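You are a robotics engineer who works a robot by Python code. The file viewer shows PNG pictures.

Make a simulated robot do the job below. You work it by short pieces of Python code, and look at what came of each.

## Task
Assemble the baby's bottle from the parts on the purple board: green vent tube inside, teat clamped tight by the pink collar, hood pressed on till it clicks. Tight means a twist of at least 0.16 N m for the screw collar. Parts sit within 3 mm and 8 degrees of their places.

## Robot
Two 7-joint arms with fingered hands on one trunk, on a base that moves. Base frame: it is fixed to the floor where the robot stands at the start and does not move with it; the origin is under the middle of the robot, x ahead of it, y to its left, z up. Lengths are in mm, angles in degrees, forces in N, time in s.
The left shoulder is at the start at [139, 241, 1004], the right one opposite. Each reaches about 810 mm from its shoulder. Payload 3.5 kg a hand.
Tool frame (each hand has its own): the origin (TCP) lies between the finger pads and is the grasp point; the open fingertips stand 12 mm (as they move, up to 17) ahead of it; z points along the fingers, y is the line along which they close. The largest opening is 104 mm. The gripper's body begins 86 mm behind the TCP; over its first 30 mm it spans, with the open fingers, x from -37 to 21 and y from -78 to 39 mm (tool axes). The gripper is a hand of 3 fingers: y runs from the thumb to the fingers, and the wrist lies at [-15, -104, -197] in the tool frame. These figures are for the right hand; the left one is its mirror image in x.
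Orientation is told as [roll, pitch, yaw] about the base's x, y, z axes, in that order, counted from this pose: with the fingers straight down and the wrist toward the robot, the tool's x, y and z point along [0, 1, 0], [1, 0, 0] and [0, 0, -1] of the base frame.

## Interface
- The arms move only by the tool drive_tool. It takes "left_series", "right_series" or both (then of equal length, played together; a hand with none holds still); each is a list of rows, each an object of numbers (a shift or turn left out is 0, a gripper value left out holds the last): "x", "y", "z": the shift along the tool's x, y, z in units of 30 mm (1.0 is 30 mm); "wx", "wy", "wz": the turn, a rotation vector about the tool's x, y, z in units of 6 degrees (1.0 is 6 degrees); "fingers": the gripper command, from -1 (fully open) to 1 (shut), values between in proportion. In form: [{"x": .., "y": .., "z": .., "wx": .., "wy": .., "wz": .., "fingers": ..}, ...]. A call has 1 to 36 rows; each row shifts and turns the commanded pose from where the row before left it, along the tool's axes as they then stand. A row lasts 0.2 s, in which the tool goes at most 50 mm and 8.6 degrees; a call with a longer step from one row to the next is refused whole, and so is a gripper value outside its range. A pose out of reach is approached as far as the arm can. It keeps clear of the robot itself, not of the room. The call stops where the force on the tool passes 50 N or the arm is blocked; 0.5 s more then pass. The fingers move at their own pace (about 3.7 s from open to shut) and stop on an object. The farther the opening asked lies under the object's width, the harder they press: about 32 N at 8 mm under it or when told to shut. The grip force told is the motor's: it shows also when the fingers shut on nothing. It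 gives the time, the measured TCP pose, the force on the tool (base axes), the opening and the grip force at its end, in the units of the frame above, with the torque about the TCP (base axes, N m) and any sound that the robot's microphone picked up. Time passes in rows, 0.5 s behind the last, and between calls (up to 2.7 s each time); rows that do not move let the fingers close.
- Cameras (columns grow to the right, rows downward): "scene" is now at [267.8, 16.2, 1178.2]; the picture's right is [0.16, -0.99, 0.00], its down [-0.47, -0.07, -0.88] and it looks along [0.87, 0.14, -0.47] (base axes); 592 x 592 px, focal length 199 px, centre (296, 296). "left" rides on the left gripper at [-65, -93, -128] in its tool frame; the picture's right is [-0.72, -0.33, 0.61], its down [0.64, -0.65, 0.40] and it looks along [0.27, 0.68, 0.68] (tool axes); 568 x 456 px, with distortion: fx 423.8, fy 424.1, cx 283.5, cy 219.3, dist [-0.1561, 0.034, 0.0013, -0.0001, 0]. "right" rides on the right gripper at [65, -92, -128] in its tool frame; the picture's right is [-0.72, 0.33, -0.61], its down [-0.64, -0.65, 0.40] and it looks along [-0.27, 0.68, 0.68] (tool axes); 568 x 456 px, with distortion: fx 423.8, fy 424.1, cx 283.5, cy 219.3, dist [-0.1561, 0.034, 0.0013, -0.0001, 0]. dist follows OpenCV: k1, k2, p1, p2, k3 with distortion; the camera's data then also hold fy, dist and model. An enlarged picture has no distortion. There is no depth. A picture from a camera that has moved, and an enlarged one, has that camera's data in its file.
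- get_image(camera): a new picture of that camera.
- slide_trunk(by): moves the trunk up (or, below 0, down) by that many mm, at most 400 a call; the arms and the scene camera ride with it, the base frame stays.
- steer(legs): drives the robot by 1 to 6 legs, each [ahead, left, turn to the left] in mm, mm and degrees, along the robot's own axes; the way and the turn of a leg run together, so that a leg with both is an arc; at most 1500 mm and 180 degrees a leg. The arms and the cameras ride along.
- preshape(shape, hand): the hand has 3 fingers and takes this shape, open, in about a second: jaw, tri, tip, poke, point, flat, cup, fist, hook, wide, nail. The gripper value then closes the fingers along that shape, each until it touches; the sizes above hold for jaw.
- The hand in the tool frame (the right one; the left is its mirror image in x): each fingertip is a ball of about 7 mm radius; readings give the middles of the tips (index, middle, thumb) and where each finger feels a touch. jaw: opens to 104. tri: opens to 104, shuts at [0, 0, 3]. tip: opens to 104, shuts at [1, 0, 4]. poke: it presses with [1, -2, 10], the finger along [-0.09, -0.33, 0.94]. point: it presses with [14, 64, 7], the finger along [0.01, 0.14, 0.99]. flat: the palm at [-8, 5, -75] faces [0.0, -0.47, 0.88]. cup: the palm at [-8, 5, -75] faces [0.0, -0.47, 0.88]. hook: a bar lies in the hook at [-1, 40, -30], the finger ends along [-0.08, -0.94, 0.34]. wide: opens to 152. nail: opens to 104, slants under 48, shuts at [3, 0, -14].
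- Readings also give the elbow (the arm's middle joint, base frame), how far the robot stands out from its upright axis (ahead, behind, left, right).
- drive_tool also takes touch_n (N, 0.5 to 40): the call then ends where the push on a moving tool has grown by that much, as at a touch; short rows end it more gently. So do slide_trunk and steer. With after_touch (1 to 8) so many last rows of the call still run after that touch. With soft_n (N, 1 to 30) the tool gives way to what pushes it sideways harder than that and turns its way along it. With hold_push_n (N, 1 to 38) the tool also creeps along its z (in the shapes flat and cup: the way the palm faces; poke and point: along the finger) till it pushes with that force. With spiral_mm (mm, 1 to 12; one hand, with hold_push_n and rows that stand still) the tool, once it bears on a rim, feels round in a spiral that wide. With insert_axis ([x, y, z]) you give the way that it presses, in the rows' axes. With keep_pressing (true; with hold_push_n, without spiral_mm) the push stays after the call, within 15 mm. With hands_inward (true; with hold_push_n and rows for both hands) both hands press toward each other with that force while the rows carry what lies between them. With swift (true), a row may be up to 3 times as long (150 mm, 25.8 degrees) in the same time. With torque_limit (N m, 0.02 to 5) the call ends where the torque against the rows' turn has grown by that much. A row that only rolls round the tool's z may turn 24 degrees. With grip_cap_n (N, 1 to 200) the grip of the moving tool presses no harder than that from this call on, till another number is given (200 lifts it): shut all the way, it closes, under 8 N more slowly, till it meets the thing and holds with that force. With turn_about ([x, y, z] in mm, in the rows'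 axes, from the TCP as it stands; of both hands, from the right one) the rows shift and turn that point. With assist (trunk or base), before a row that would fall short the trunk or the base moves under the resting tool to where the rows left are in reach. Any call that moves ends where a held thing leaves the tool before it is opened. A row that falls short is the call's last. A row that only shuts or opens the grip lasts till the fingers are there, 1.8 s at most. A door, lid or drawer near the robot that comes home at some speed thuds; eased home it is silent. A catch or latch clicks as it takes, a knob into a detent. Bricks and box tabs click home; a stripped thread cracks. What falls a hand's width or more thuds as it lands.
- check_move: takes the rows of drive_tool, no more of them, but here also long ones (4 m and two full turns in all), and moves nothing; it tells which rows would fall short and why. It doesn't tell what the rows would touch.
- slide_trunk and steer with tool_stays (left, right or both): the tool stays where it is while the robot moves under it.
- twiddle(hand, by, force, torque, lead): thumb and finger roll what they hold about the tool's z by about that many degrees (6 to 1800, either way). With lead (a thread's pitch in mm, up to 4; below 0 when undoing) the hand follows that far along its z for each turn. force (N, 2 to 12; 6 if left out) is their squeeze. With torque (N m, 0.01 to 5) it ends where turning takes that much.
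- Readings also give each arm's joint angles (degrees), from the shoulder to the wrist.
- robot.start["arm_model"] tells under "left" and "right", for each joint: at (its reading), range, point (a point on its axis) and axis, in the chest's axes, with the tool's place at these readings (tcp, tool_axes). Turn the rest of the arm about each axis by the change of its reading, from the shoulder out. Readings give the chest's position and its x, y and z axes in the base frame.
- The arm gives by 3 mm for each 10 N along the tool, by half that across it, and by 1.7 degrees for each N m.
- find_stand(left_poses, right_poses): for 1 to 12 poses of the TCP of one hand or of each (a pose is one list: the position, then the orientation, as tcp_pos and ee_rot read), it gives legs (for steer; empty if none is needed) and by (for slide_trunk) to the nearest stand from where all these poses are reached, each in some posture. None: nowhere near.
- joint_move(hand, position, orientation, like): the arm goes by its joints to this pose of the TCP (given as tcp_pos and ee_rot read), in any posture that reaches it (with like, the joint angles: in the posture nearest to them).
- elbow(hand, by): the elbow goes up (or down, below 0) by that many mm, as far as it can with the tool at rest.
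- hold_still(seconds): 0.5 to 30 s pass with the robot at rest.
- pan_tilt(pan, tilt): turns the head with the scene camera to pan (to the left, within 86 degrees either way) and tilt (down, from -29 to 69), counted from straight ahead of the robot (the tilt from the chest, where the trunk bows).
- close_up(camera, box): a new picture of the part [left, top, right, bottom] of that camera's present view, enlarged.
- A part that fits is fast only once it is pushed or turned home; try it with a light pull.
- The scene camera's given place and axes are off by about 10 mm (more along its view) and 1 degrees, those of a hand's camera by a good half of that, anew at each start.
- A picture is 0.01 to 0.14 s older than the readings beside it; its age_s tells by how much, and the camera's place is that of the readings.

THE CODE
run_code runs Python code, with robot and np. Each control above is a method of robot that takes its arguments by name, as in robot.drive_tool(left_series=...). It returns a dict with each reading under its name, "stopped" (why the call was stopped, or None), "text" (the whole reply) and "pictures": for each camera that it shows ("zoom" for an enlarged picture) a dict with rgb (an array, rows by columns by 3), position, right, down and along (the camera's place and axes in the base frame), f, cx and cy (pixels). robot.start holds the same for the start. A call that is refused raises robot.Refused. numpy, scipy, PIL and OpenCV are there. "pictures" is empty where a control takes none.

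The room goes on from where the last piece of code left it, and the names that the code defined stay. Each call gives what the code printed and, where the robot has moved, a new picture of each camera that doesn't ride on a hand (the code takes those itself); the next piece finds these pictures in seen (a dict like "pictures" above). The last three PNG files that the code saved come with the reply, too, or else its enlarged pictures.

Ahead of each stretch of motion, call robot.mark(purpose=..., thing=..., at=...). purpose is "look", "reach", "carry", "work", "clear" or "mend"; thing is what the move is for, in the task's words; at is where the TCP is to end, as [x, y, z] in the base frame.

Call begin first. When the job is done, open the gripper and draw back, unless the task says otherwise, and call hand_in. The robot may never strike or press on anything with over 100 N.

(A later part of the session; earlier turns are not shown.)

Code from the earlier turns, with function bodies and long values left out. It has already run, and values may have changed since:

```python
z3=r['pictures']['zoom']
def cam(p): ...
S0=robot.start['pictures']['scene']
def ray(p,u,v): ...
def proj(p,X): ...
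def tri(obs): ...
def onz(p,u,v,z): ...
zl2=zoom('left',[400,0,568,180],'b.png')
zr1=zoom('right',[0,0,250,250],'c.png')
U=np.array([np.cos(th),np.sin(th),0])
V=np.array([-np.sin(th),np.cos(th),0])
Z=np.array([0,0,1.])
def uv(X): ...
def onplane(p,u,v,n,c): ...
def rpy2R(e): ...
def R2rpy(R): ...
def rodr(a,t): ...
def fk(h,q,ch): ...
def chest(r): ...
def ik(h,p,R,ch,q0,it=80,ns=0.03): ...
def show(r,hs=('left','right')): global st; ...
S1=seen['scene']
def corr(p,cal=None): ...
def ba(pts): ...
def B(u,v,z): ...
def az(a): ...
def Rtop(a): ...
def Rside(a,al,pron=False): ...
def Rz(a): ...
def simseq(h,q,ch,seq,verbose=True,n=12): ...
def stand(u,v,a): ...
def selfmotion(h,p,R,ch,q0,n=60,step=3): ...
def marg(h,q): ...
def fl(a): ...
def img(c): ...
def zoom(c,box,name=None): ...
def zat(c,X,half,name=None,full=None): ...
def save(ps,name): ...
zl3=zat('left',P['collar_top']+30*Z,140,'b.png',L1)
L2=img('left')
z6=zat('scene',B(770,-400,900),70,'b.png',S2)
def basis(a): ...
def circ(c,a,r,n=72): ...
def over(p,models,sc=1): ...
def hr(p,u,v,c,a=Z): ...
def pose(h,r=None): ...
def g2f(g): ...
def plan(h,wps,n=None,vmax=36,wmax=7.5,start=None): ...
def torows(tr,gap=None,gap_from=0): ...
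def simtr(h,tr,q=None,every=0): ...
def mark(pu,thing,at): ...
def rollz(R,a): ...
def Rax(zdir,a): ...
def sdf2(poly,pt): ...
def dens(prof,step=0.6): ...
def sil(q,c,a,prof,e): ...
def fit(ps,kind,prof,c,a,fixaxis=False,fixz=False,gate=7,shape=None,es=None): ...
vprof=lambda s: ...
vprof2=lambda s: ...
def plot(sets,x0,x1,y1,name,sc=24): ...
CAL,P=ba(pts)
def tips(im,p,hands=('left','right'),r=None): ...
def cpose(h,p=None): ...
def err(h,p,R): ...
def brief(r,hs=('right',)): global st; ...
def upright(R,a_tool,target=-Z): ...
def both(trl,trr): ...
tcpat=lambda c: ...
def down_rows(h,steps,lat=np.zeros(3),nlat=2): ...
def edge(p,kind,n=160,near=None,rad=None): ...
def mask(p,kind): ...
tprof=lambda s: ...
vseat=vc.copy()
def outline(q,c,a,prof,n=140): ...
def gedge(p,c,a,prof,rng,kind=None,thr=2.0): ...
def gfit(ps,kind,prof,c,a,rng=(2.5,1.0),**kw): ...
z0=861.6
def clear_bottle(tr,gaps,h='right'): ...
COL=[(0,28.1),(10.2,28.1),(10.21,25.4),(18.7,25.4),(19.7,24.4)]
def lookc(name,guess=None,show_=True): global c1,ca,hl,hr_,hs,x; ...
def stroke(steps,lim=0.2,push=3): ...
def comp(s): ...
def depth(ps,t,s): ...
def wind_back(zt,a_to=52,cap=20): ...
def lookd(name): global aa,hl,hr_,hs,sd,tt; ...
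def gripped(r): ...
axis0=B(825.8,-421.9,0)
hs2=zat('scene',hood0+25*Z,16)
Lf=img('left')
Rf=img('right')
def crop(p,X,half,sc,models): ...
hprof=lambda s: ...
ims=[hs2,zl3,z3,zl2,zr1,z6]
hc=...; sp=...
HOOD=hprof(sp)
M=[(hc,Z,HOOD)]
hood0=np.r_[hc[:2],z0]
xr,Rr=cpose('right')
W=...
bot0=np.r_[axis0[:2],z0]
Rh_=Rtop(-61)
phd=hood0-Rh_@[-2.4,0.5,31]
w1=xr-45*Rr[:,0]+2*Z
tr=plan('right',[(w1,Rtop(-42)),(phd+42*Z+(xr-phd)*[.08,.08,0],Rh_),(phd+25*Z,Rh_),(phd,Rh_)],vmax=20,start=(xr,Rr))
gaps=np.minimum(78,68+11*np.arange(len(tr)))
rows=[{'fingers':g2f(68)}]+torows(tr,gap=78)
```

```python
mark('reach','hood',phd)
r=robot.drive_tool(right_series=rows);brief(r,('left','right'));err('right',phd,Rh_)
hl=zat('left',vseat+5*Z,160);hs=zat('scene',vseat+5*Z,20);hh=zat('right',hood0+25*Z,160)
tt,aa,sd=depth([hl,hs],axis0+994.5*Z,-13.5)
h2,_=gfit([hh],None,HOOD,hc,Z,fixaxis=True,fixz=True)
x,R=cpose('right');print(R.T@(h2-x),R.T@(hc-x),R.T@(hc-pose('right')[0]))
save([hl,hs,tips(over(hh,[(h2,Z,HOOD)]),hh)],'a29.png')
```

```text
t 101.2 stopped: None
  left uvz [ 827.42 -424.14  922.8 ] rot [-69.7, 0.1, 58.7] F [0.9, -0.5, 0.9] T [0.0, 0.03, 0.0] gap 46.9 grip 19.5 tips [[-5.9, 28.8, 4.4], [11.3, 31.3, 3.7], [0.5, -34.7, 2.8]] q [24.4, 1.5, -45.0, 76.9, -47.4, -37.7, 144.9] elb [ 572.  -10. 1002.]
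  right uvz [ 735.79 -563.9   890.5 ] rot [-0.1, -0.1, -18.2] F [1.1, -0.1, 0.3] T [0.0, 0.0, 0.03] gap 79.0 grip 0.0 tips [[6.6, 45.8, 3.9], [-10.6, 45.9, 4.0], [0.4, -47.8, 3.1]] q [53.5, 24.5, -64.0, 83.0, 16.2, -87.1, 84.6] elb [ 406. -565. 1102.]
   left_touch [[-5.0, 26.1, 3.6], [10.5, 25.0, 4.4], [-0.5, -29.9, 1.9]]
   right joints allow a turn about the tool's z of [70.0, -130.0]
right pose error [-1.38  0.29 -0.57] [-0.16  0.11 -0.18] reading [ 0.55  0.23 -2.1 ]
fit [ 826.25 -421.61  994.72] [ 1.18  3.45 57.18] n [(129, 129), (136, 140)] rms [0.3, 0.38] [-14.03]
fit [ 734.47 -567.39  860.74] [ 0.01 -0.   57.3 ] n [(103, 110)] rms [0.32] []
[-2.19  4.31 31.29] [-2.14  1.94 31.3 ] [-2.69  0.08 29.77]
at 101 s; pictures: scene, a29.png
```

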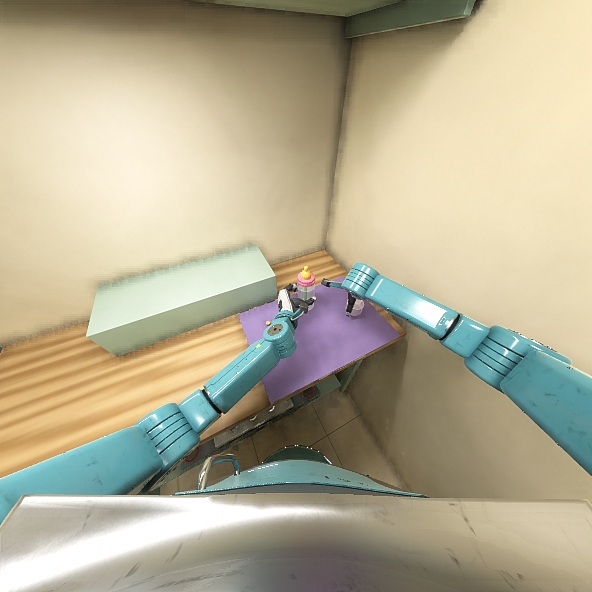

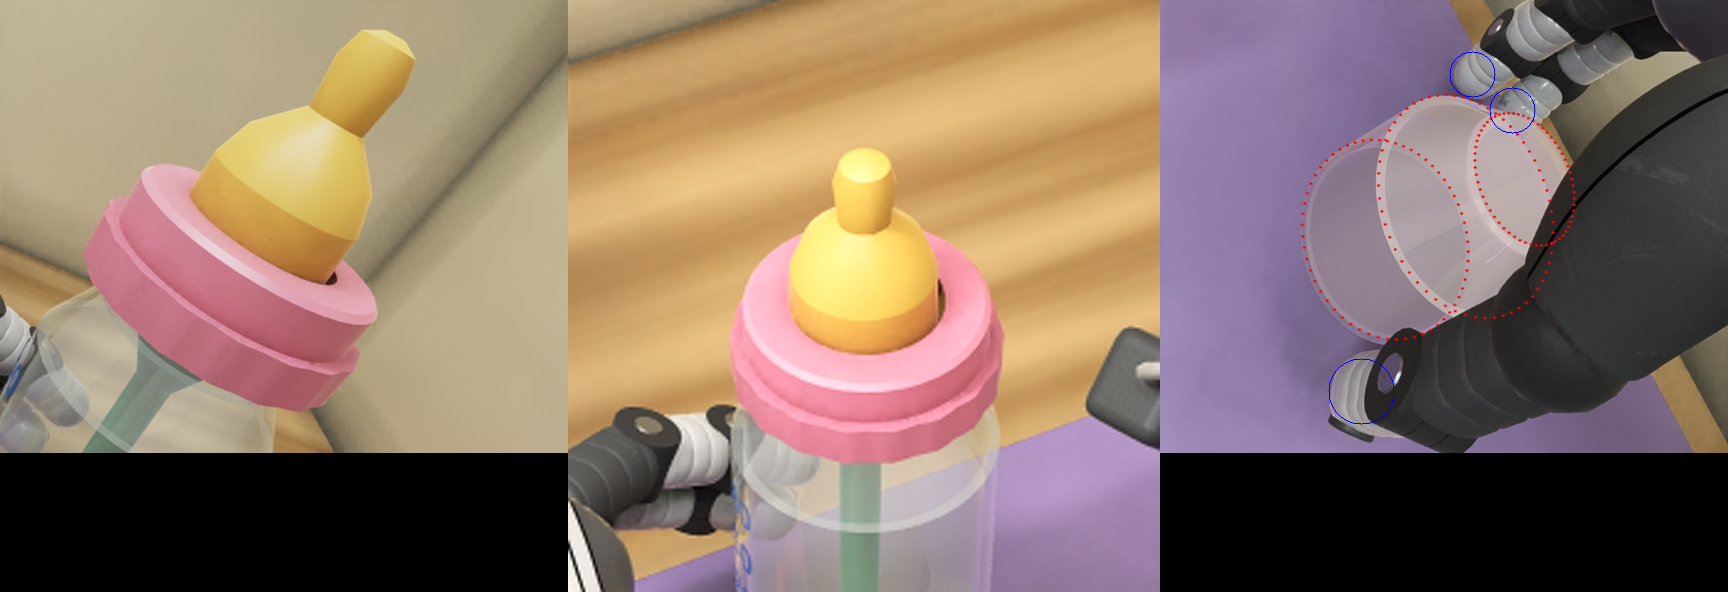

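```python
c1,ca=gfit([hl,hs],'pink',COL,axis0+980.7*Z,Z)
mark('reach','hood',phd)
r=robot.drive_tool(right_series=[{'y':1.0/30,'fingers':g2f(66)},{'fingers':1.0},{}],grip_cap_n=26);brief(r)
hh=zat('right',hood0+25*Z,160);h2,ha=gfit([hh],None,HOOD,h2,Z,fixz=True)
xr,Rr=cpose('right');print(Rr.T@(h2-xr),Rr.T@ha*57.3)
save([over(hh,[(h2,Z,HOOD)])],'a30.png')
hin=np.array([-2.3,0.8,30.5]);Ro=Rtop(22);po=np.r_[c1[:2],1048]-Ro@hin
d=po-xr
tr=plan('right',[(xr+45*Z,Rr),(xr+d*[.25,.25,.8],Rtop(-48)),(xr+d*[.65,.65,1]+3*Z,Rtop(-12)),(po,Ro),(po-12*Z,Ro),(po-39*Z,Ro)],vmax=22,wmax=8,start=(xr,Rr));simtr('right',tr)
for p,R in tr:
    b=p+R@hin;cm=p+R@[68,-98,-134];print(np.round(uv(b)),round(np.linalg.norm((b-c1)[:2])),'cam',np.round(uv(cm)),round(np.linalg.norm((cm-bot0)[:2])))
print(robot.check_move(right_series=torows(tr))['text'])
```

```text
fit [ 826.04 -422.24  981.05] [-0.21  1.84 57.27] n [(95, 104), (120, 120)] rms [0.37, 0.26] []
t 103.5 stopped: None
  right uvz [ 735.88 -564.39  891.  ] rot [-0.1, -0.2, -18.2] F [0.3, 0.5, 0.9] T [0.03, -0.02, 0.02] gap 45.4 grip 26.1 tips [[6.7, 30.0, 3.3], [-10.4, 31.3, 3.8], [0.3, -32.1, 3.0]] q [53.5, 24.6, -64.0, 83.1, 16.2, -87.1, 84.6] elb [ 406. -565. 1102.]
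   left_mean force [0.14, -0.84, 1.06]
   left_touch [[-5.5, 25.8, 2.5], [11.0, 27.0, 4.3], [0.4, -31.0, 2.0]]
   right_mean force [0.22, -0.37, -0.04]
   right_touch [[4.6, 25.6, 3.6], [-9.8, 27.8, 3.9], [0.1, -28.6, 3.1]]
   right joints allow a turn about the tool's z of [70.0, -130.0]
fit [ 733.12 -565.26  860.74] [ 0.59 -3.19 57.21] n [(105, 111)] rms [0.32] []
[-2.22  1.42 31.8 ] [ -1.18   3.06 -57.21]
sim right: rows 20 err 0.0 minv -585 minz 1090 marg 16 q [ 71.  16. -59.  76.  61. -68.   0.] elb [ 472. -554. 1176.]
[ 733. -565.  862.] 170 cam [ 747. -444. 1026.] 82
[ 733. -565.  870.] 170 cam [ 747. -444. 1035.] 82
[ 733. -565.  887.] 170 cam [ 747. -444. 1051.] 82
[ 733. -565.  908.] 170 cam [ 747. -444. 1072.] 82
[ 734. -563.  929.] 168 cam [ 743. -442. 1094.] 85
[ 738. -557.  951.] 161 cam [ 741. -436. 1116.] 86
[ 743. -550.  973.] 152 cam [ 741. -428. 1137.] 85
[ 748. -541.  992.] 142 cam [ 741. -420. 1157.] 85
[ 754. -532. 1008.] 131 cam [ 742. -411. 1172.] 85
[ 761. -522. 1020.] 119 cam [ 735. -404. 1184.] 93
[ 768. -510. 1032.] 105 cam [ 727. -396. 1196.] 102
[ 777. -497. 1042.] 90 cam [ 720. -390. 1206.] 110
[ 786. -484. 1049.] 74 cam [ 715. -385. 1213.] 116
[ 794. -472. 1051.] 59 cam [ 711. -383. 1215.] 121
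[ 803. -458. 1051.] 42 cam [ 709. -381. 1215.] 124
[ 813. -443. 1051.] 24 cam [ 709. -380. 1215.] 124
[ 821. -430. 1050.] 9 cam [ 710. -381. 1214.] 123
[ 826. -423. 1049.] 1 cam [ 709. -390. 1213.] 121
[ 826. -422. 1033.] 0 cam [ 708. -394. 1198.] 121
[ 826. -422. 1017.] 0 cam [ 708. -394. 1182.] 121
[ 826. -422. 1009.] 0 cam [ 708. -394. 1174.] 121
every row is in reach
right fingertips at the last pose, as now bent (base frame): [[899.0, 284.0, 1035.0], [914.0, 278.0, 1035.0], [878.0, 226.0, 1035.0]]
at 103 s; pictures: scene, a30.png
```

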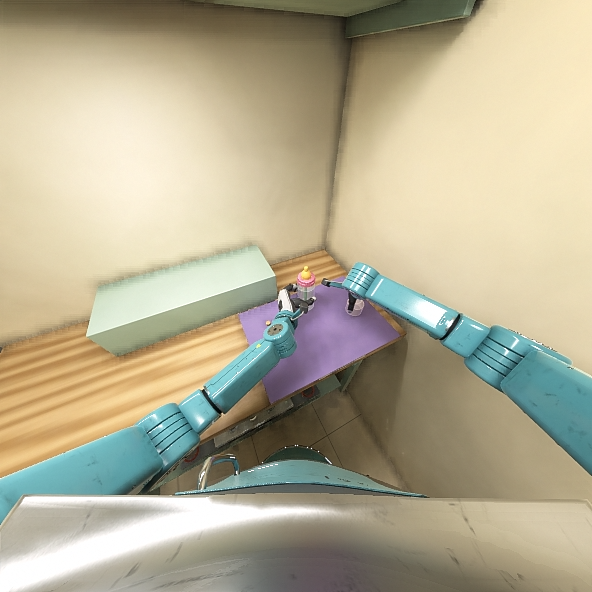

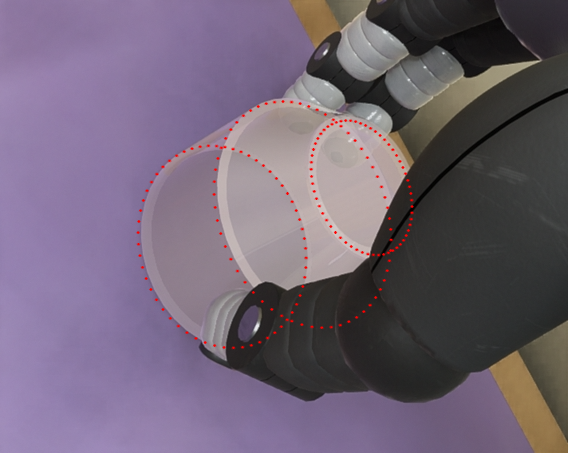

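```python
Ro=Rtop(12);po=np.r_[c1[:2],1048]-Ro@hin;d=po-xr
tr=plan('right',[(xr+45*Z,Rr),(xr+d*[.25,.25,.8],Rtop(-56)),(xr+d*[.65,.65,1]+3*Z,Rtop(-33)),(po,Rtop(-4)),(po-14*Z,Rtop(4)),(po-39*Z,Ro)],vmax=22,wmax=8,start=(xr,Rr));simtr('right',tr)
c=robot.check_move(right_series=torows(tr))['text'];print(c)
if c.startswith('every row'):
    mark('carry','hood',po-57*Z)
    r=robot.drive_tool(right_series=torows(tr));brief(r);err('right',po-39*Z,Ro)
    x,R=cpose('right');h1=x+R@hin
    hl=zat('left',vseat+20*Z,175);hr_=zat('right',vseat+20*Z,150);hs=zat('scene',vseat+20*Z,22)
    h1,ha=gfit([hl,hr_,hs],None,HOOD,h1,Z,rng=(3,1.5,1))
    c1,ca=gfit([hl,hr_,hs],'pink',COL,c1,Z);print(uv(h1-c1),R.T@(h1-x))
    save([over(p,[(h1,ha,HOOD),(c1,ca,COL)]) for p in (hl,hr_,hs)],'a31.png');save([hl,hr_,hs],'b31.png')
```

```text
sim right: rows 19 err 0.0 minv -581 minz 1090 marg 11 q [ 70.  16. -60.  79.  53. -70.  14.] elb [ 471. -553. 1172.]
every row is in reach
right fingertips at the last pose, as now bent (base frame): [[904.0, 283.0, 1035.0], [919.0, 274.0, 1035.0], [873.0, 229.0, 1035.0]]
t 107.7 stopped: None
  right uvz [ 825.75 -420.95 1038.8 ] rot [0.4, -0.3, 54.8] F [-0.5, 0.6, -0.3] T [0.02, 0.03, 0.01] gap 43.7 grip 26.3 tips [[6.7, 30.0, 3.3], [-10.4, 31.3, 3.8], [0.9, -30.6, 2.3]] q [70.4, 16.4, -60.2, 79.0, 53.5, -69.6, 14.3] elb [ 470. -553. 1173.]
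   left_touch [[-4.6, 25.1, 2.7], [11.3, 27.0, 4.8], [1.2, -30.3, 2.2]]
   right_touch [[5.2, 27.5, 3.9], [-11.6, 27.1, 3.9], [-0.2, -28.5, 2.7]]
   right joints allow a turn about the tool's z of [110.0, -60.0]
right pose error [ 2.24  0.3  -0.43] [ 0.43  0.12 -0.11] reading [ 1.25  0.08 -0.7 ]
fit [ 826.12 -422.19 1008.39] [ 0.61 -0.55 57.29] n [(127, 151), (95, 108), (127, 137)] rms [0.44, 0.49, 0.45] []
fit [ 826.34 -423.04  980.68] [-2.04  1.62 57.24] n [(93, 96), (89, 91), (103, 108)] rms [0.44, 0.46, 0.44] []
[-0.22  0.84 27.71] [-0.8  -0.8  30.67]
at 108 s; pictures: scene, a31.png, b31.png
```

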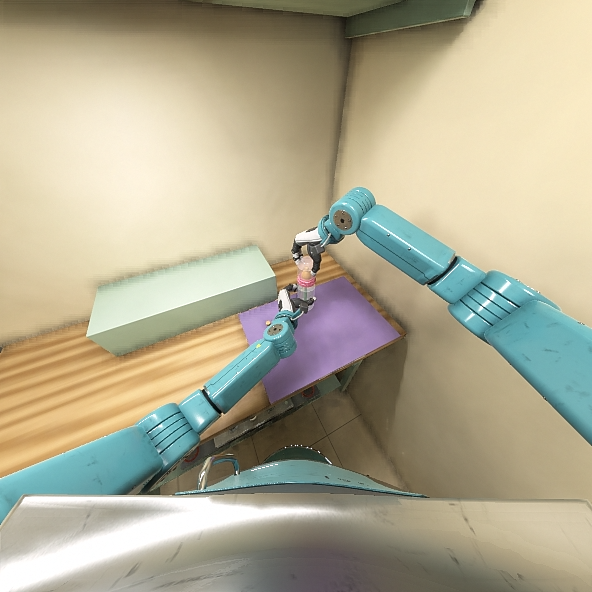

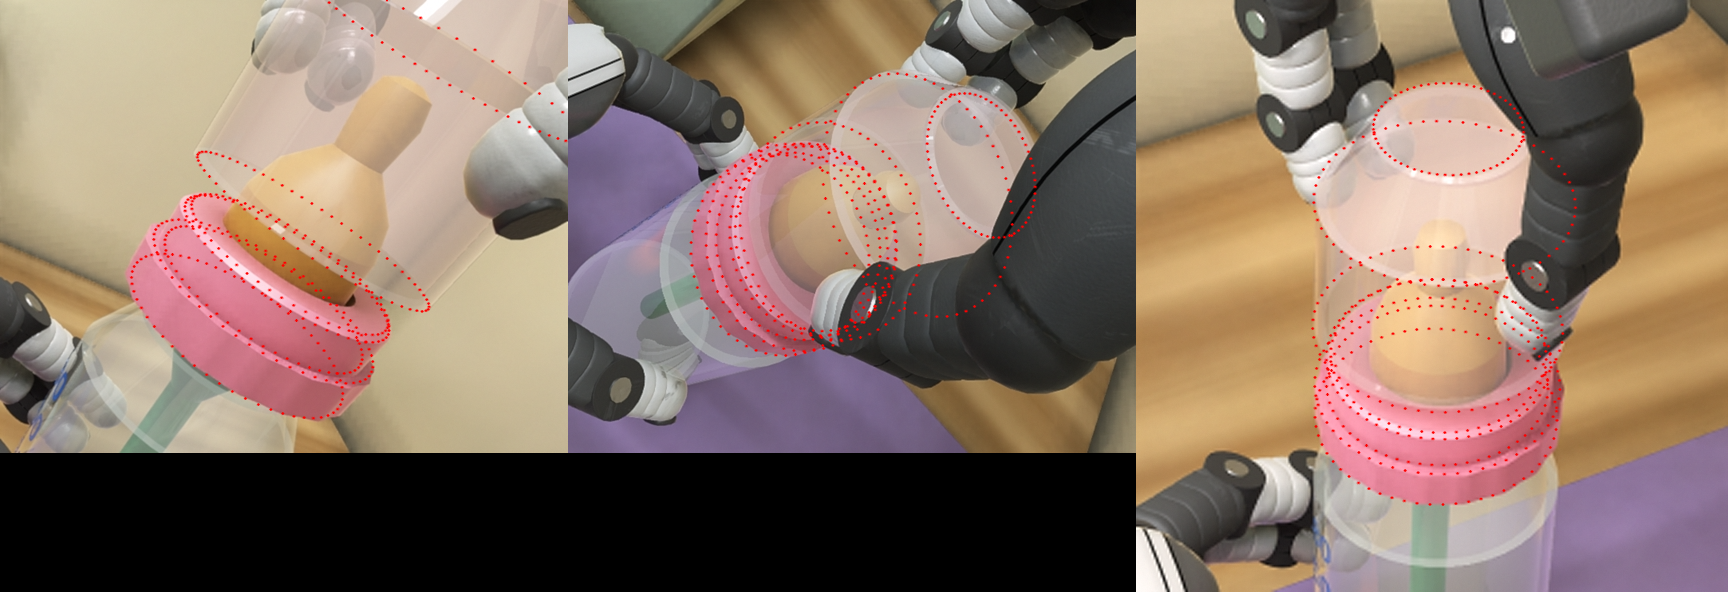

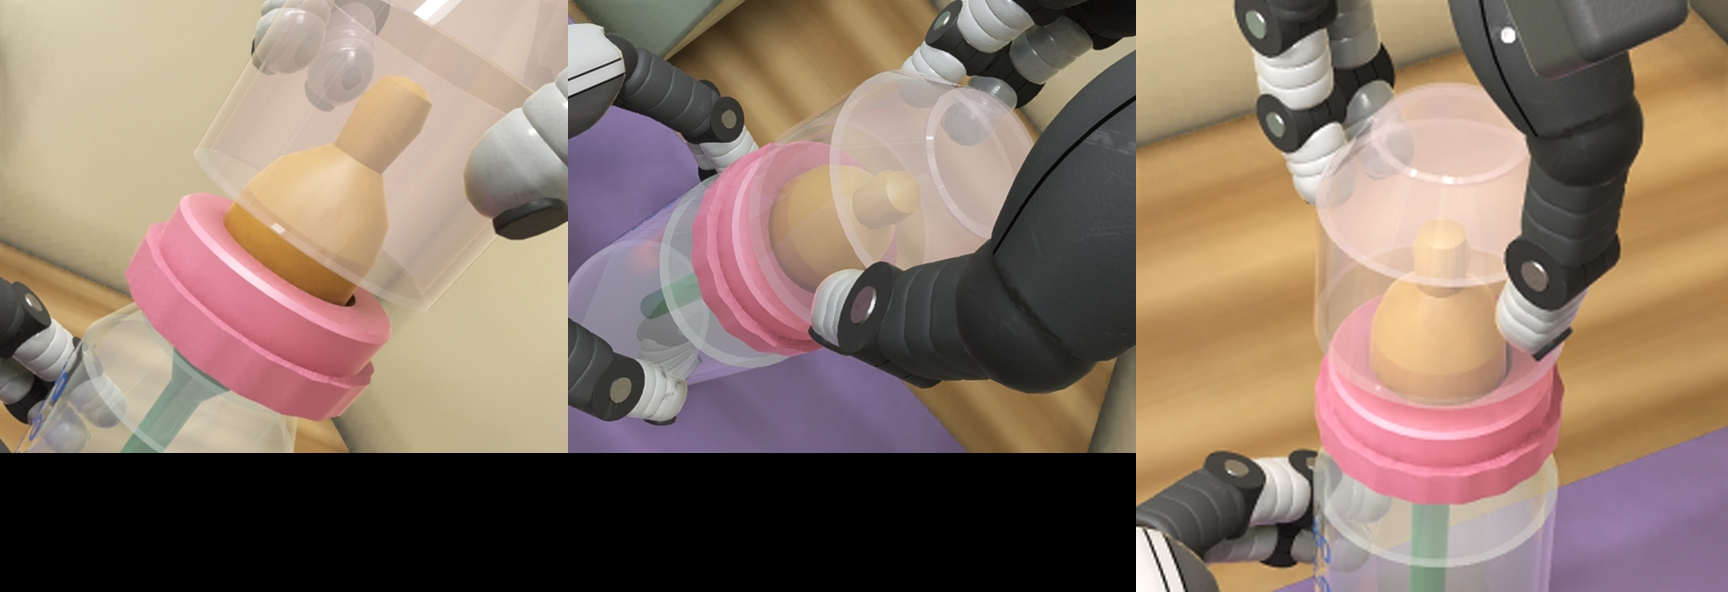

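```python
mark('carry','hood',x-17.5*Z)
r=robot.drive_tool(right_series=down_rows('right',[2.5,3,2.5,2,2,1.5,1.5,1.5,1.5,1],lat=-0.3*U-0.4*V),touch_n=4.0);brief(r,('left','right'))
def lookh(name):
    global x,h1,ha,c1,ca,hl,hr_,hs
    x2,R=cpose('right');print('tcp',uv(x2))
    hl=zat('left',vseat+15*Z,185);hr_=zat('right',vseat+15*Z,150);hs=zat('scene',vseat+15*Z,22)
    h1,ha=gfit([hl,hr_,hs],None,HOOD,h1+(x2-x)*[0,0,1],Z,rng=(2,1.5,1));x=x2;print(uv(h1-c1),R.T@(h1-x))
    save([hl,hr_,hs],name)
lookh('b32.png')
```

```text
t 109.7 stopped: stopped in row 7 (right hand): the force on the tool changed by as much as was asked; the commanded pose now lies on the row's line, as far along as the tool got
  left uvz [ 827.56 -424.14  922.5 ] rot [-69.7, 0.1, 58.7] F [0.3, 0.1, -0.2] T [0.01, 0.04, 0.02] gap 47.4 grip 19.8 tips [[-5.9, 28.8, 4.4], [11.3, 31.3, 3.7], [0.5, -34.7, 2.8]] q [24.4, 1.5, -45.0, 76.8, -47.4, -37.7, 144.9] elb [ 572.  -10. 1002.]
  right uvz [ 825.23 -422.38 1027.6 ] rot [0.4, -0.2, 54.7] F [-0.9, 0.2, -0.5] T [0.02, 0.01, 0.02] gap 43.5 grip 25.7 tips [[6.7, 30.0, 3.3], [-10.4, 31.3, 3.8], [-0.8, -32.8, 2.7]] q [69.2, 16.6, -60.5, 78.9, 52.7, -68.6, 14.3] elb [ 471. -554. 1166.]
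   left_touch [[-5.1, 25.9, 3.5], [10.5, 26.9, 5.0], [1.4, -30.5, 3.1]]
   right_touch [[5.3, 25.7, 3.5], [-10.3, 26.6, 3.7], [-2.0, -28.7, 2.9]]
   right joints allow a turn about the tool's z of [110.0, -60.0]
   stopped in row 7 (right hand) the force on the tool changed by as much as was asked; the commanded pose now lies on the row's line, as far along as the tool got
tcp [ 823.97 -423.21 1027.79]
fit [ 825.72 -424.21  997.4 ] [-0.94 -0.07 57.29] n [(119, 134), (90, 99), (131, 134)] rms [0.48, 0.49, 0.32] []
[-0.62 -1.17 16.73] [-1.46  1.45 30.39]
at 110 s; pictures: scene, b32.png
```

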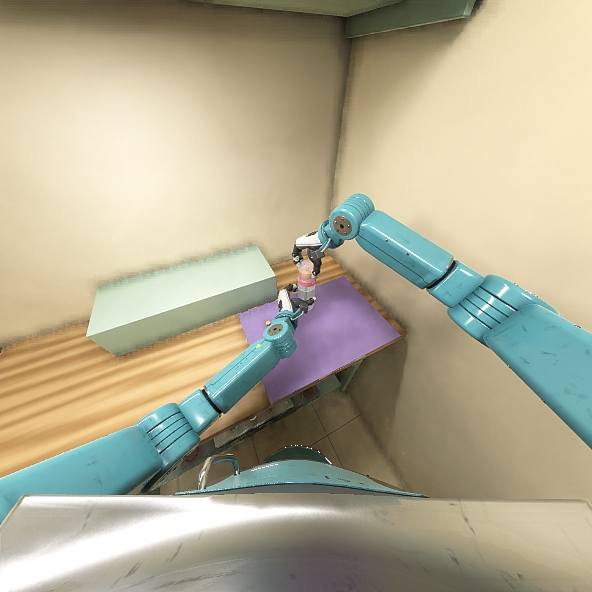

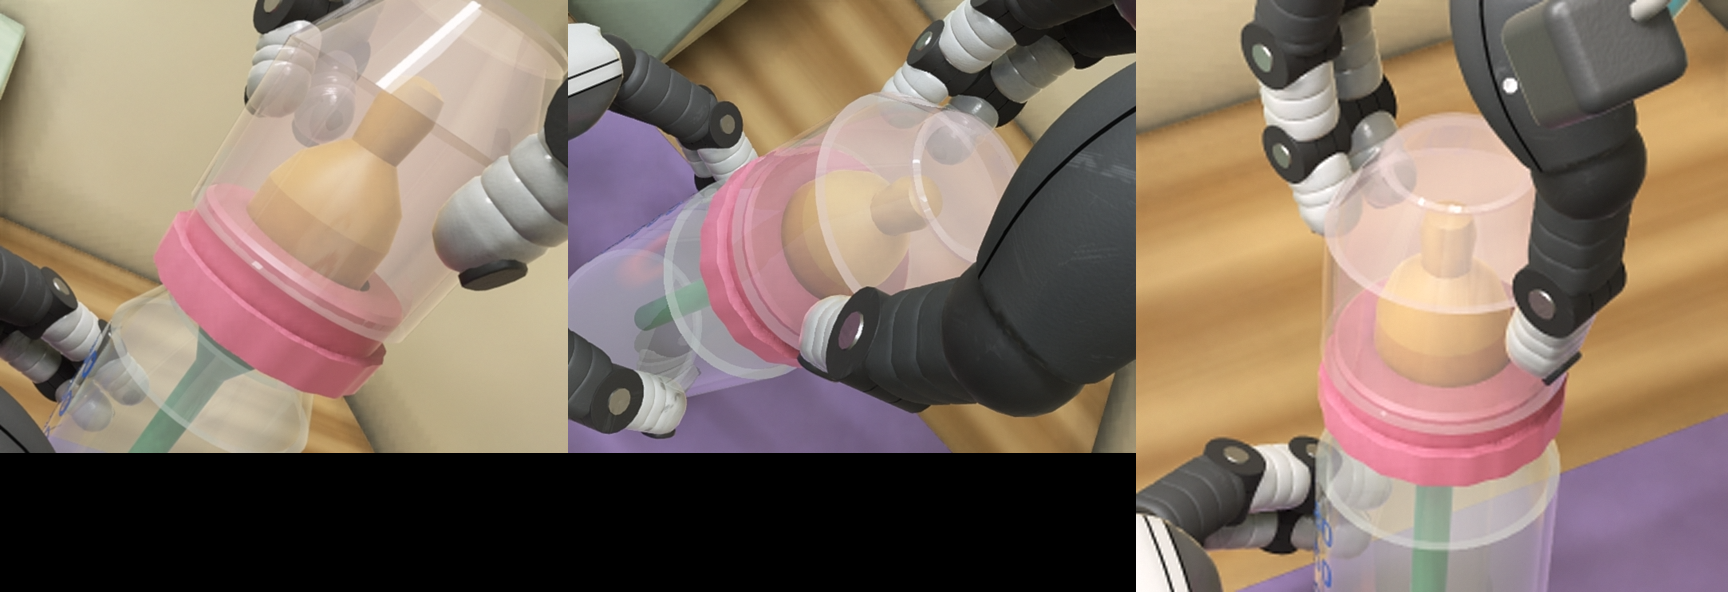

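```python
mark('work','hood',x-6.5*Z)
r=robot.drive_tool(right_series=down_rows('right',[1.5]*4+[1.2]*6),touch_n=24.0);brief(r,('left','right'))
print([l for l in r['text'].split('\n') if 'sound' in l or 'click' in l or 'hear' in l])
lookh('b33.png')
```

```text
t 112.0 stopped: None
  left uvz [ 827.76 -423.92  922.5 ] rot [-69.7, 0.1, 58.7] F [2.7, 0.3, -0.3] T [-0.04, 0.05, 0.0] gap 47.4 grip 20.2 tips [[-5.9, 30.0, 4.3], [11.3, 31.3, 3.7], [0.5, -34.7, 2.8]] q [24.5, 1.5, -45.0, 76.6, -47.4, -37.5, 145.0] elb [ 573.  -12. 1006.]
  right uvz [ 826.31 -420.64 1019.7 ] rot [0.4, -0.4, 54.8] F [-3.8, -0.4, 9.2] T [-0.06, 0.05, 0.0] gap 43.5 grip 26.3 tips [[6.7, 30.0, 3.3], [-10.4, 31.3, 3.8], [0.1, -33.1, 2.7]] q [68.4, 16.4, -60.6, 78.3, 52.2, -67.5, 13.8] elb [ 467. -551. 1165.]
   left_touch [[-5.9, 26.2, 3.0], [12.0, 26.7, 5.5], [0.3, -29.9, 1.5]]
   right_touch [[4.7, 26.1, 4.0], [-10.8, 25.7, 3.7], [0.1, -28.3, 2.9]]
   right joints allow a turn about the tool's z of [110.0, -60.0]
   heard snap
['heard: snap']
tcp [ 826.13 -421.95 1020.65]
fit [ 827.68 -424.22  991.5 ] [-2.75  1.87 57.2 ] n [(125, 132), (95, 108), (121, 129)] rms [0.46, 0.4, 0.47] []
[ 1.34 -1.19 10.83] [-2.68  0.88 29.14]
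at 112 s; pictures: scene, b33.png
```

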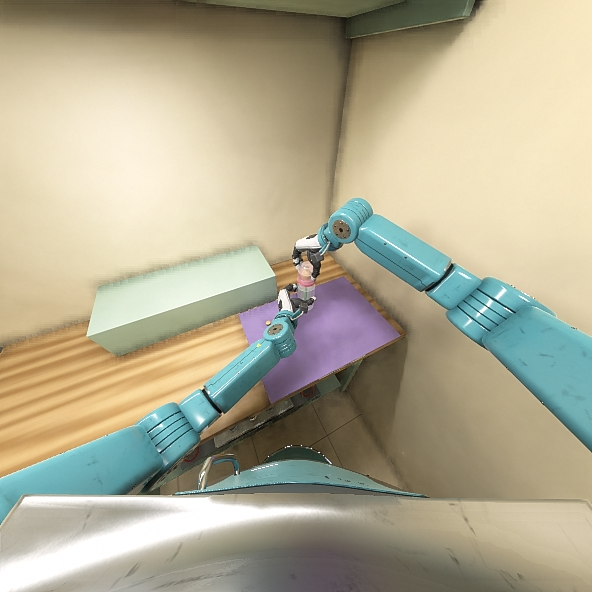

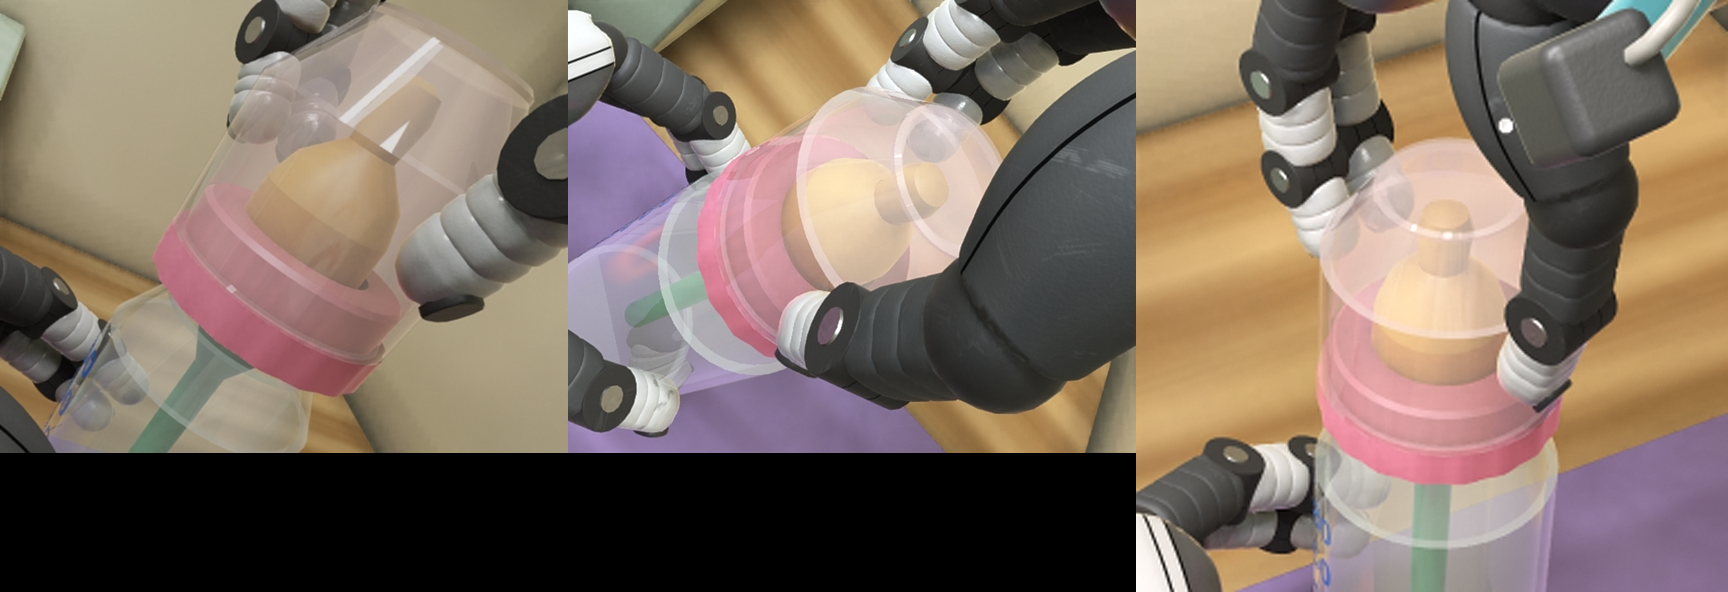

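```python
mark('work','hood',x+2*Z)
r=robot.drive_tool(right_series=down_rows('right',[-2,-2,-1.5,-1],lat=np.array([-0.8,0,0]))+[{},{}]);brief(r,('left','right'))
lookh('b34.png')
```

```text
t 113.2 stopped: None
  left uvz [ 827.63 -424.21  922.5 ] rot [-69.7, 0.1, 58.7] F [1.0, -0.3, 0.3] T [0.0, 0.03, -0.01] gap 47.4 grip 19.7 tips [[-5.9, 30.0, 4.3], [11.3, 31.3, 3.7], [0.5, -34.7, 2.8]] q [24.4, 1.5, -45.0, 76.8, -47.4, -37.6, 145.0] elb [ 573.  -11. 1005.]
  right uvz [ 824.28 -421.49 1020.9 ] rot [0.4, -0.3, 54.8] F [-0.7, 0.0, 0.8] T [0.04, -0.04, -0.01] gap 43.3 grip 25.7 tips [[6.7, 30.0, 3.3], [-10.4, 31.3, 3.8], [0.1, -33.1, 2.7]] q [68.5, 16.5, -60.6, 78.8, 52.2, -68.0, 14.1] elb [ 467. -552. 1163.]
   left_mean force [1.01, -0.19, -0.83]
   left_touch [[-4.8, 25.6, 2.8], [11.2, 27.2, 3.9], [0.9, -29.6, 2.2]]
   right_mean force [-0.4, -0.1, 0.74]
   right_touch [[5.0, 26.3, 3.2], [-10.1, 26.5, 4.4], [-1.2, -28.7, 3.3]]
   right joints allow a turn about the tool's z of [110.0, -60.0]
tcp [ 824.29 -421.7  1022.11]
fit [ 829.23 -425.78  992.52] [-6.13  3.66 56.85] n [(109, 130), (94, 105), (124, 129)] rms [0.42, 0.37, 0.39] []
[ 2.89 -2.75 11.84] [-5.1   3.93 29.58]
at 113 s; pictures: scene, b34.png
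```

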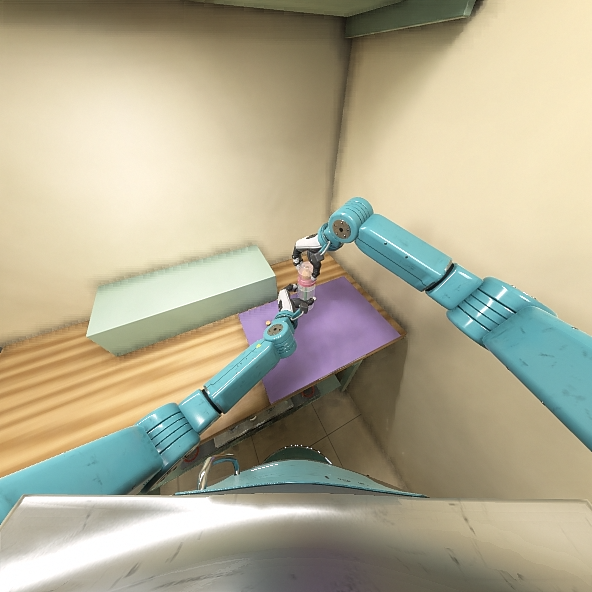

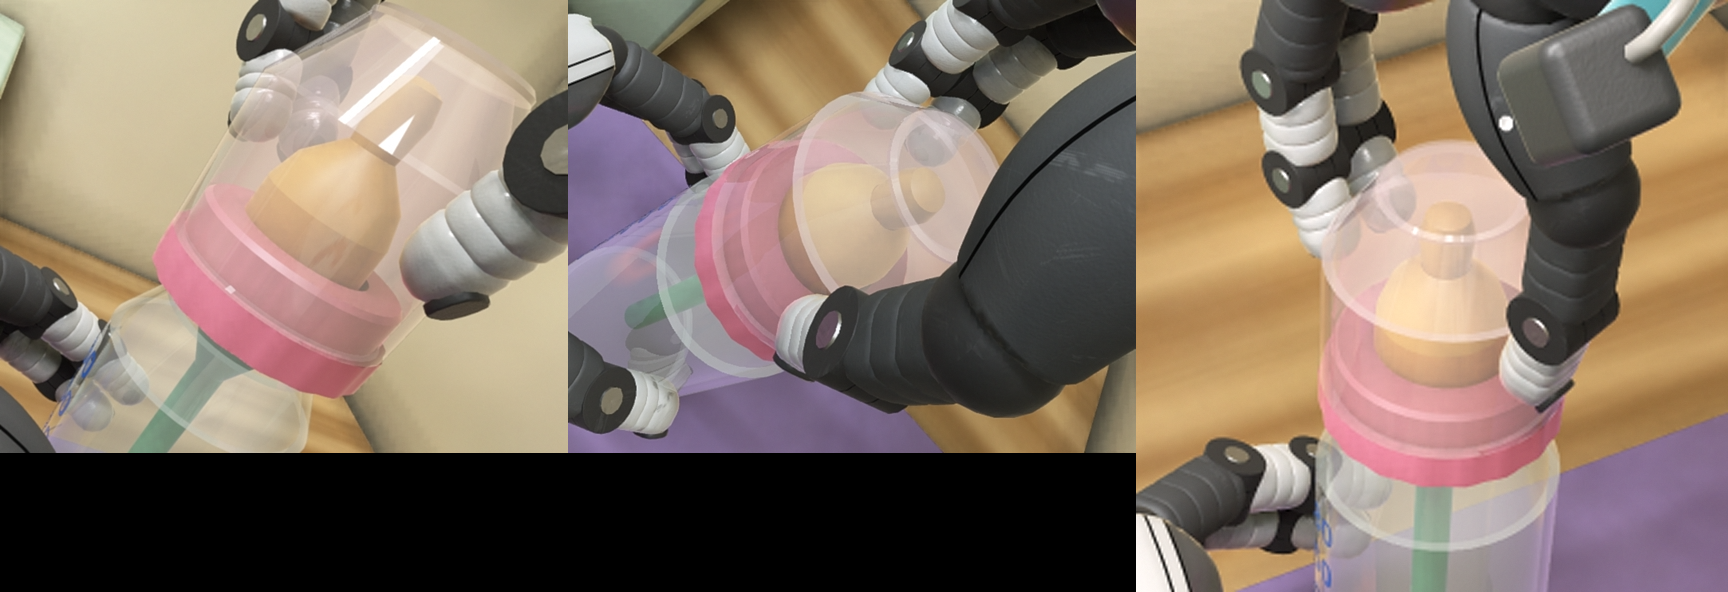

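```python
r=robot.drive_tool(right_series=down_rows('right',[-1.6,-1.6])+[{},{},{}]);brief(r,('left','right'))
hl=zat('left',vseat+15*Z,185);hs=zat('scene',vseat+15*Z,22);save([hl,hs],'b35.png')
```

```text
t 114.3 stopped: None
  left uvz [ 828.59 -425.23  923.3 ] rot [-69.8, 0.0, 58.7] F [0.5, 0.5, 2.6] T [-0.02, 0.04, 0.01] gap 47.4 grip 19.8 tips [[-5.9, 30.0, 4.3], [11.3, 31.3, 3.7], [0.5, -34.7, 2.8]] q [24.4, 1.6, -45.0, 77.0, -47.3, -37.6, 144.9] elb [ 572.   -9. 1003.]
  right uvz [ 823.94 -421.86 1023.1 ] rot [0.4, -0.3, 54.8] F [-0.5, 0.3, -4.3] T [-0.03, 0.01, 0.03] gap 43.3 grip 26.0 tips [[6.7, 30.0, 3.3], [-10.4, 31.3, 3.8], [0.1, -33.1, 2.7]] q [68.7, 16.5, -60.4, 78.6, 52.4, -68.2, 14.0] elb [ 469. -553. 1164.]
   left_mean force [0.06, 0.07, 3.02]
   left_touch [[-4.7, 25.9, 2.3], [11.7, 27.3, 3.2], [0.4, -29.7, 2.5]]
   right_mean force [-0.19, 0.24, -3.56]
   right_touch [[5.1, 25.7, 3.1], [-10.0, 25.7, 3.2], [-1.2, -28.1, 2.7]]
   right joints allow a turn about the tool's z of [110.0, -60.0]
at 114 s; pictures: scene, b35.png
```

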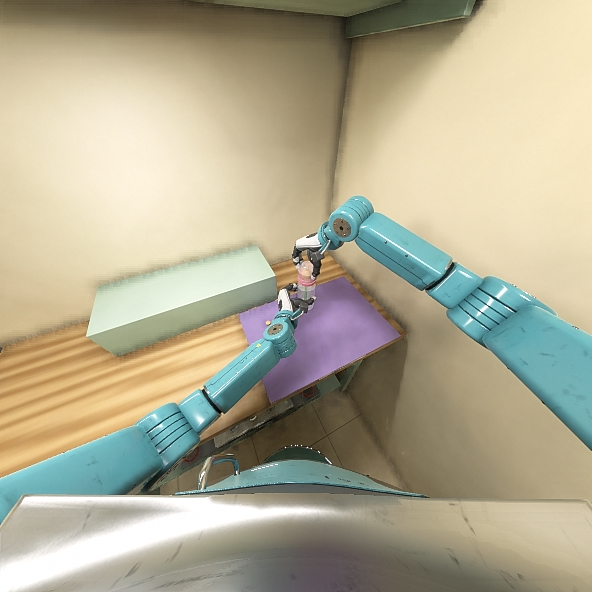

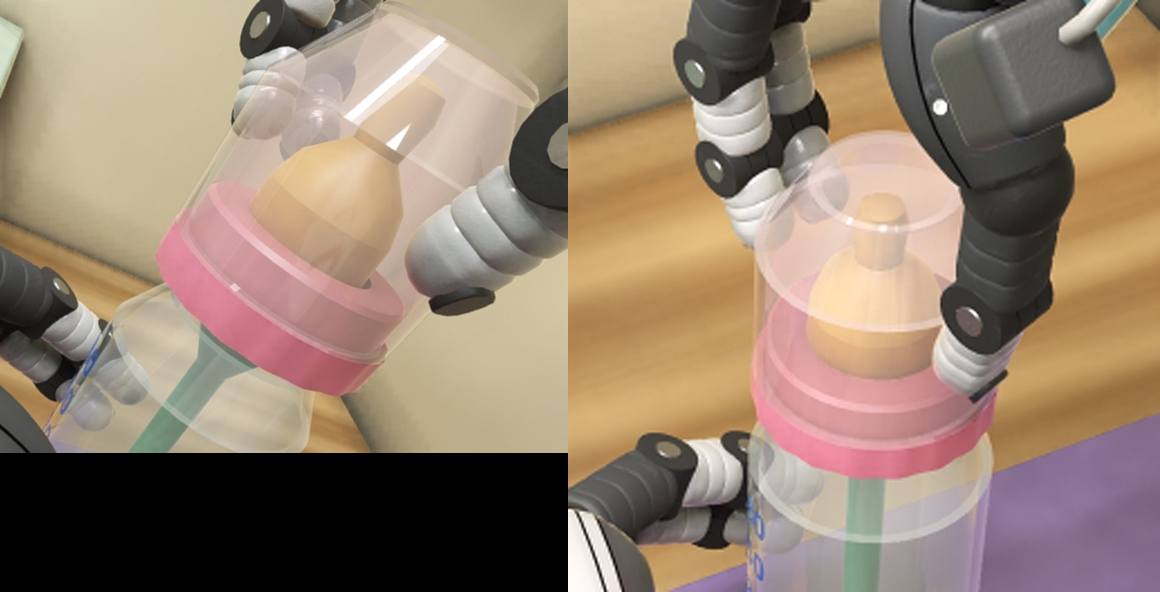

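```python
xr,Rr=cpose('right');xl,Rl=cpose('left')
pe=B(770,-395,1135)
trr=plan('right',[(xr+52*Z,Rr),(pe,Rtop(0))],vmax=20,start=(xr-2*Z,Rr));simtr('right',trr)
trl=plan('left',[(xl-140*Rl[:,2],Rl)],vmax=20,start=(xl,Rl));simtr('left',trl)
trl,trr=both(trl,trr)
rr=down_rows('right',[2.8])+[{},{'fingers':-1.0},{},{},{}]+torows(trr)
rl=[{},{},{},{'fingers':g2f(88)},{},{}]+torows(trl)
c=robot.check_move(left_series=rl,right_series=rr)['text'];print(c)
if c.startswith('every row'):
    mark('clear',"baby's bottle",pe)
    r=robot.drive_tool(left_series=rl,right_series=rr);brief(r,('left','right'))
    hl=zat('left',bot0+115*Z,130);hr_=zat('right',bot0+110*Z,130);hs=zat('scene',bot0+95*Z,30);save([hl,hr_,hs],'a36.png')
    save([zat('left',bot0+145*Z,75),zat('scene',bot0+145*Z,17),zat('scene',B(750,-420,880),90)],'b36.png')
```

```text
sim right: rows 9 err 0.0 minv -568 minz 1163 marg 25 q [ 77.  19. -57.  99.  51. -90.  39.] elb [ 472. -568. 1206.]
sim left: rows 9 err 0.0 minv -269 minz 977 marg 25 q [ 10.  23. -43. 114. -35. -48. 135.] elb [558. 124. 998.]
every row is in reach
left fingertips at the last pose, as now bent (base frame): [[803.0, 345.0, 974.0], [798.0, 349.0, 959.0], [767.0, 291.0, 969.0]]
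right fingertips at the last pose, as now bent (base frame): [[850.0, 261.0, 1131.0], [862.0, 249.0, 1131.0], [808.0, 214.0, 1131.0]]
t 120.2 stopped: None
  left uvz [ 791.38 -297.83  968.8 ] rot [-69.7, 0.1, 58.7] F [0.0, -0.2, -0.4] T [0.02, 0.02, -0.02] gap 89.7 grip 0.1 tips [[-5.9, 51.0, 4.2], [11.1, 51.5, 4.0], [-0.1, -51.6, 3.0]] q [9.6, 22.8, -42.3, 113.8, -34.5, -47.2, 134.5] elb [553. 124. 997.]
  right uvz [ 770.15 -394.94 1134.1 ] rot [0.0, -0.3, 42.7] F [0.1, 0.4, -0.5] T [-0.02, 0.0, -0.01] gap 100.9 grip 0.1 tips [[5.8, 56.5, 3.2], [-10.2, 58.4, 4.3], [0.0, -59.7, 1.9]] q [76.1, 18.6, -56.7, 100.1, 49.8, -91.0, 39.2] elb [ 470. -569. 1201.]
   left joints allow a turn about the tool's z of [230.0, -130.0]
   right joints allow a turn about the tool's z of [130.0, -110.0]
at 120 s; pictures: scene, a36.png, b36.png
```

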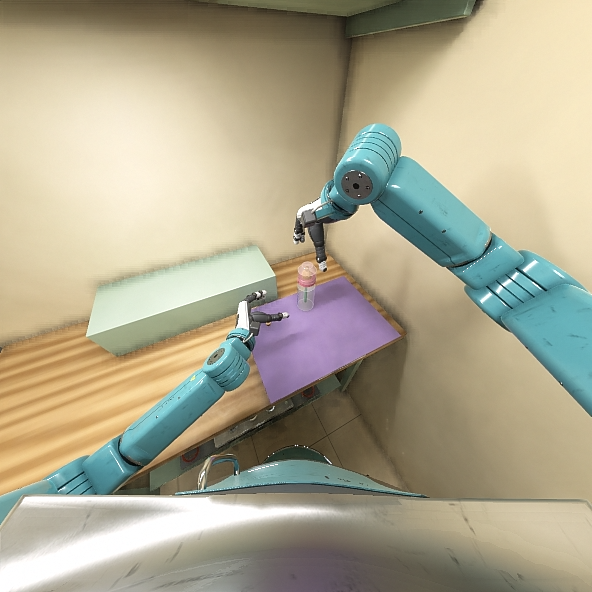

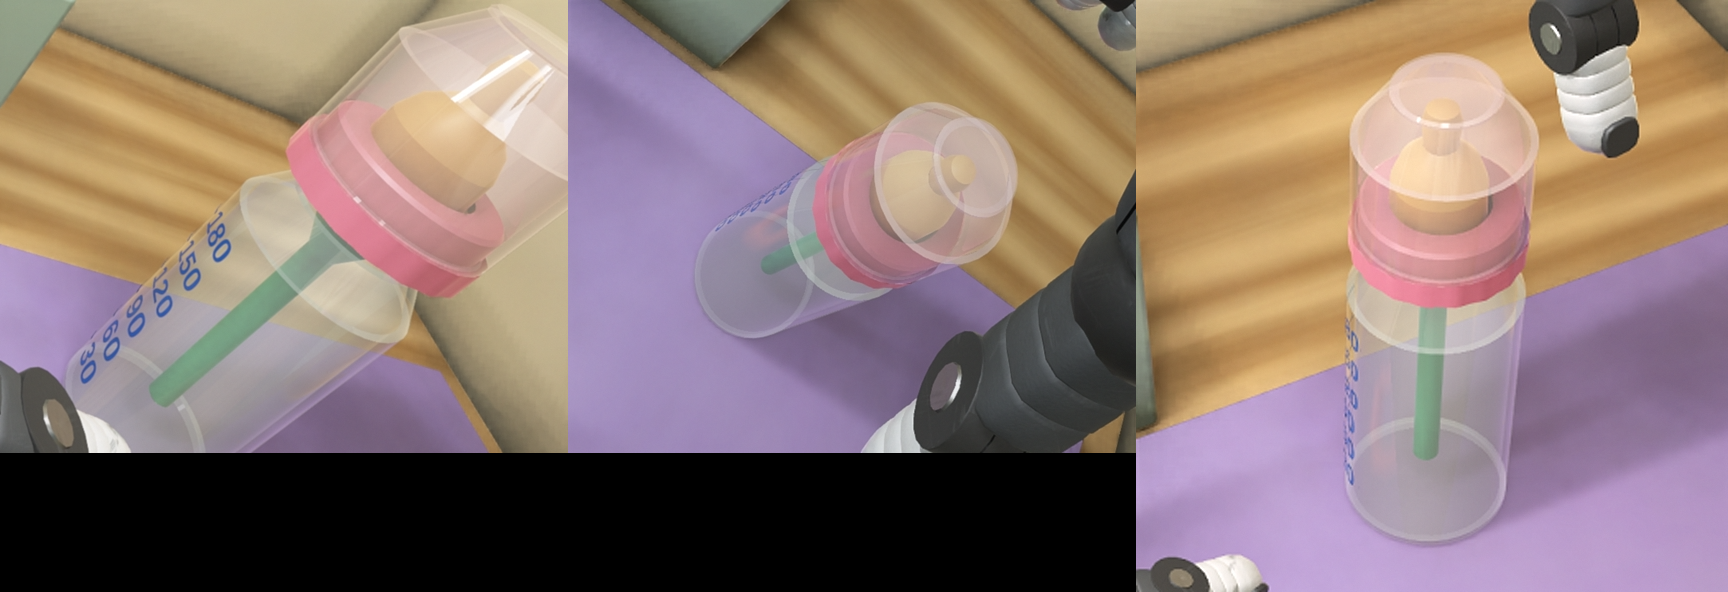

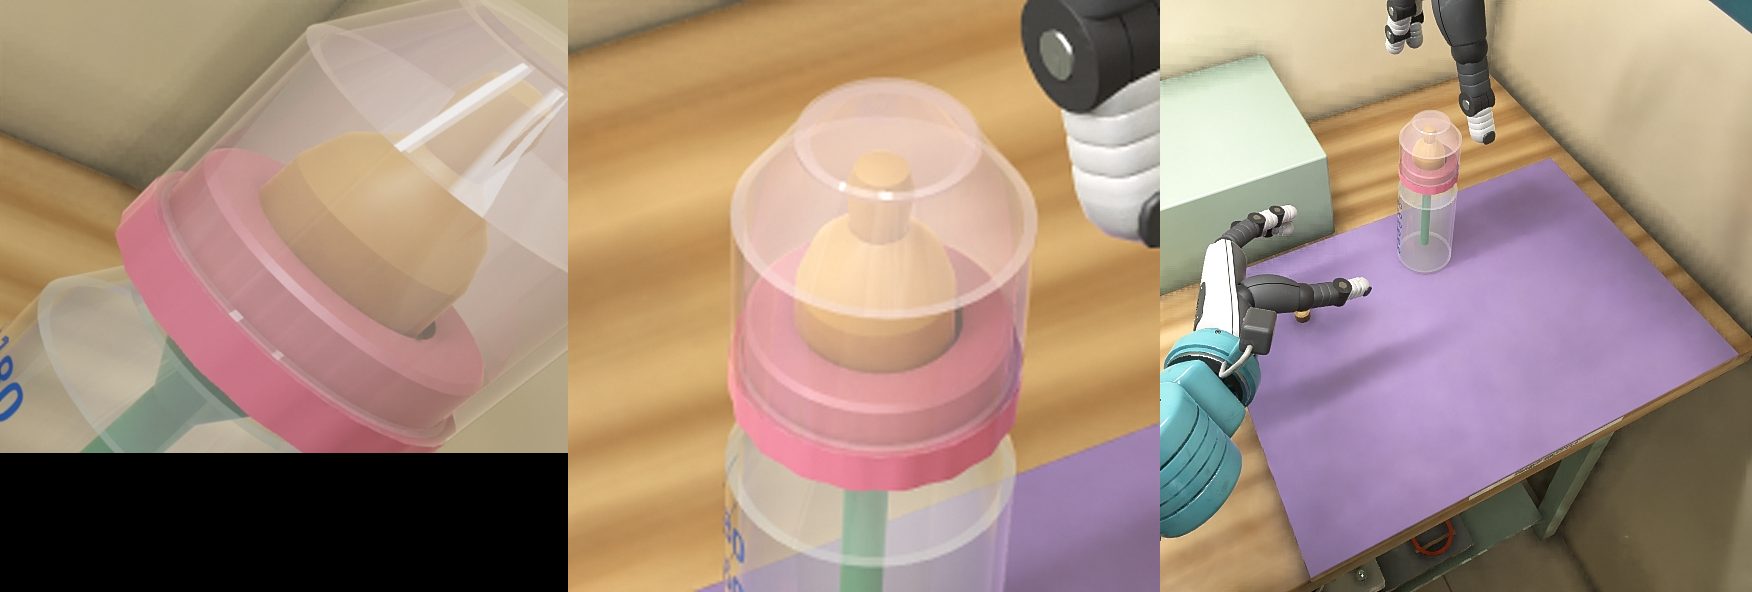

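Request:
hand_in()

```text
Handed in.
```

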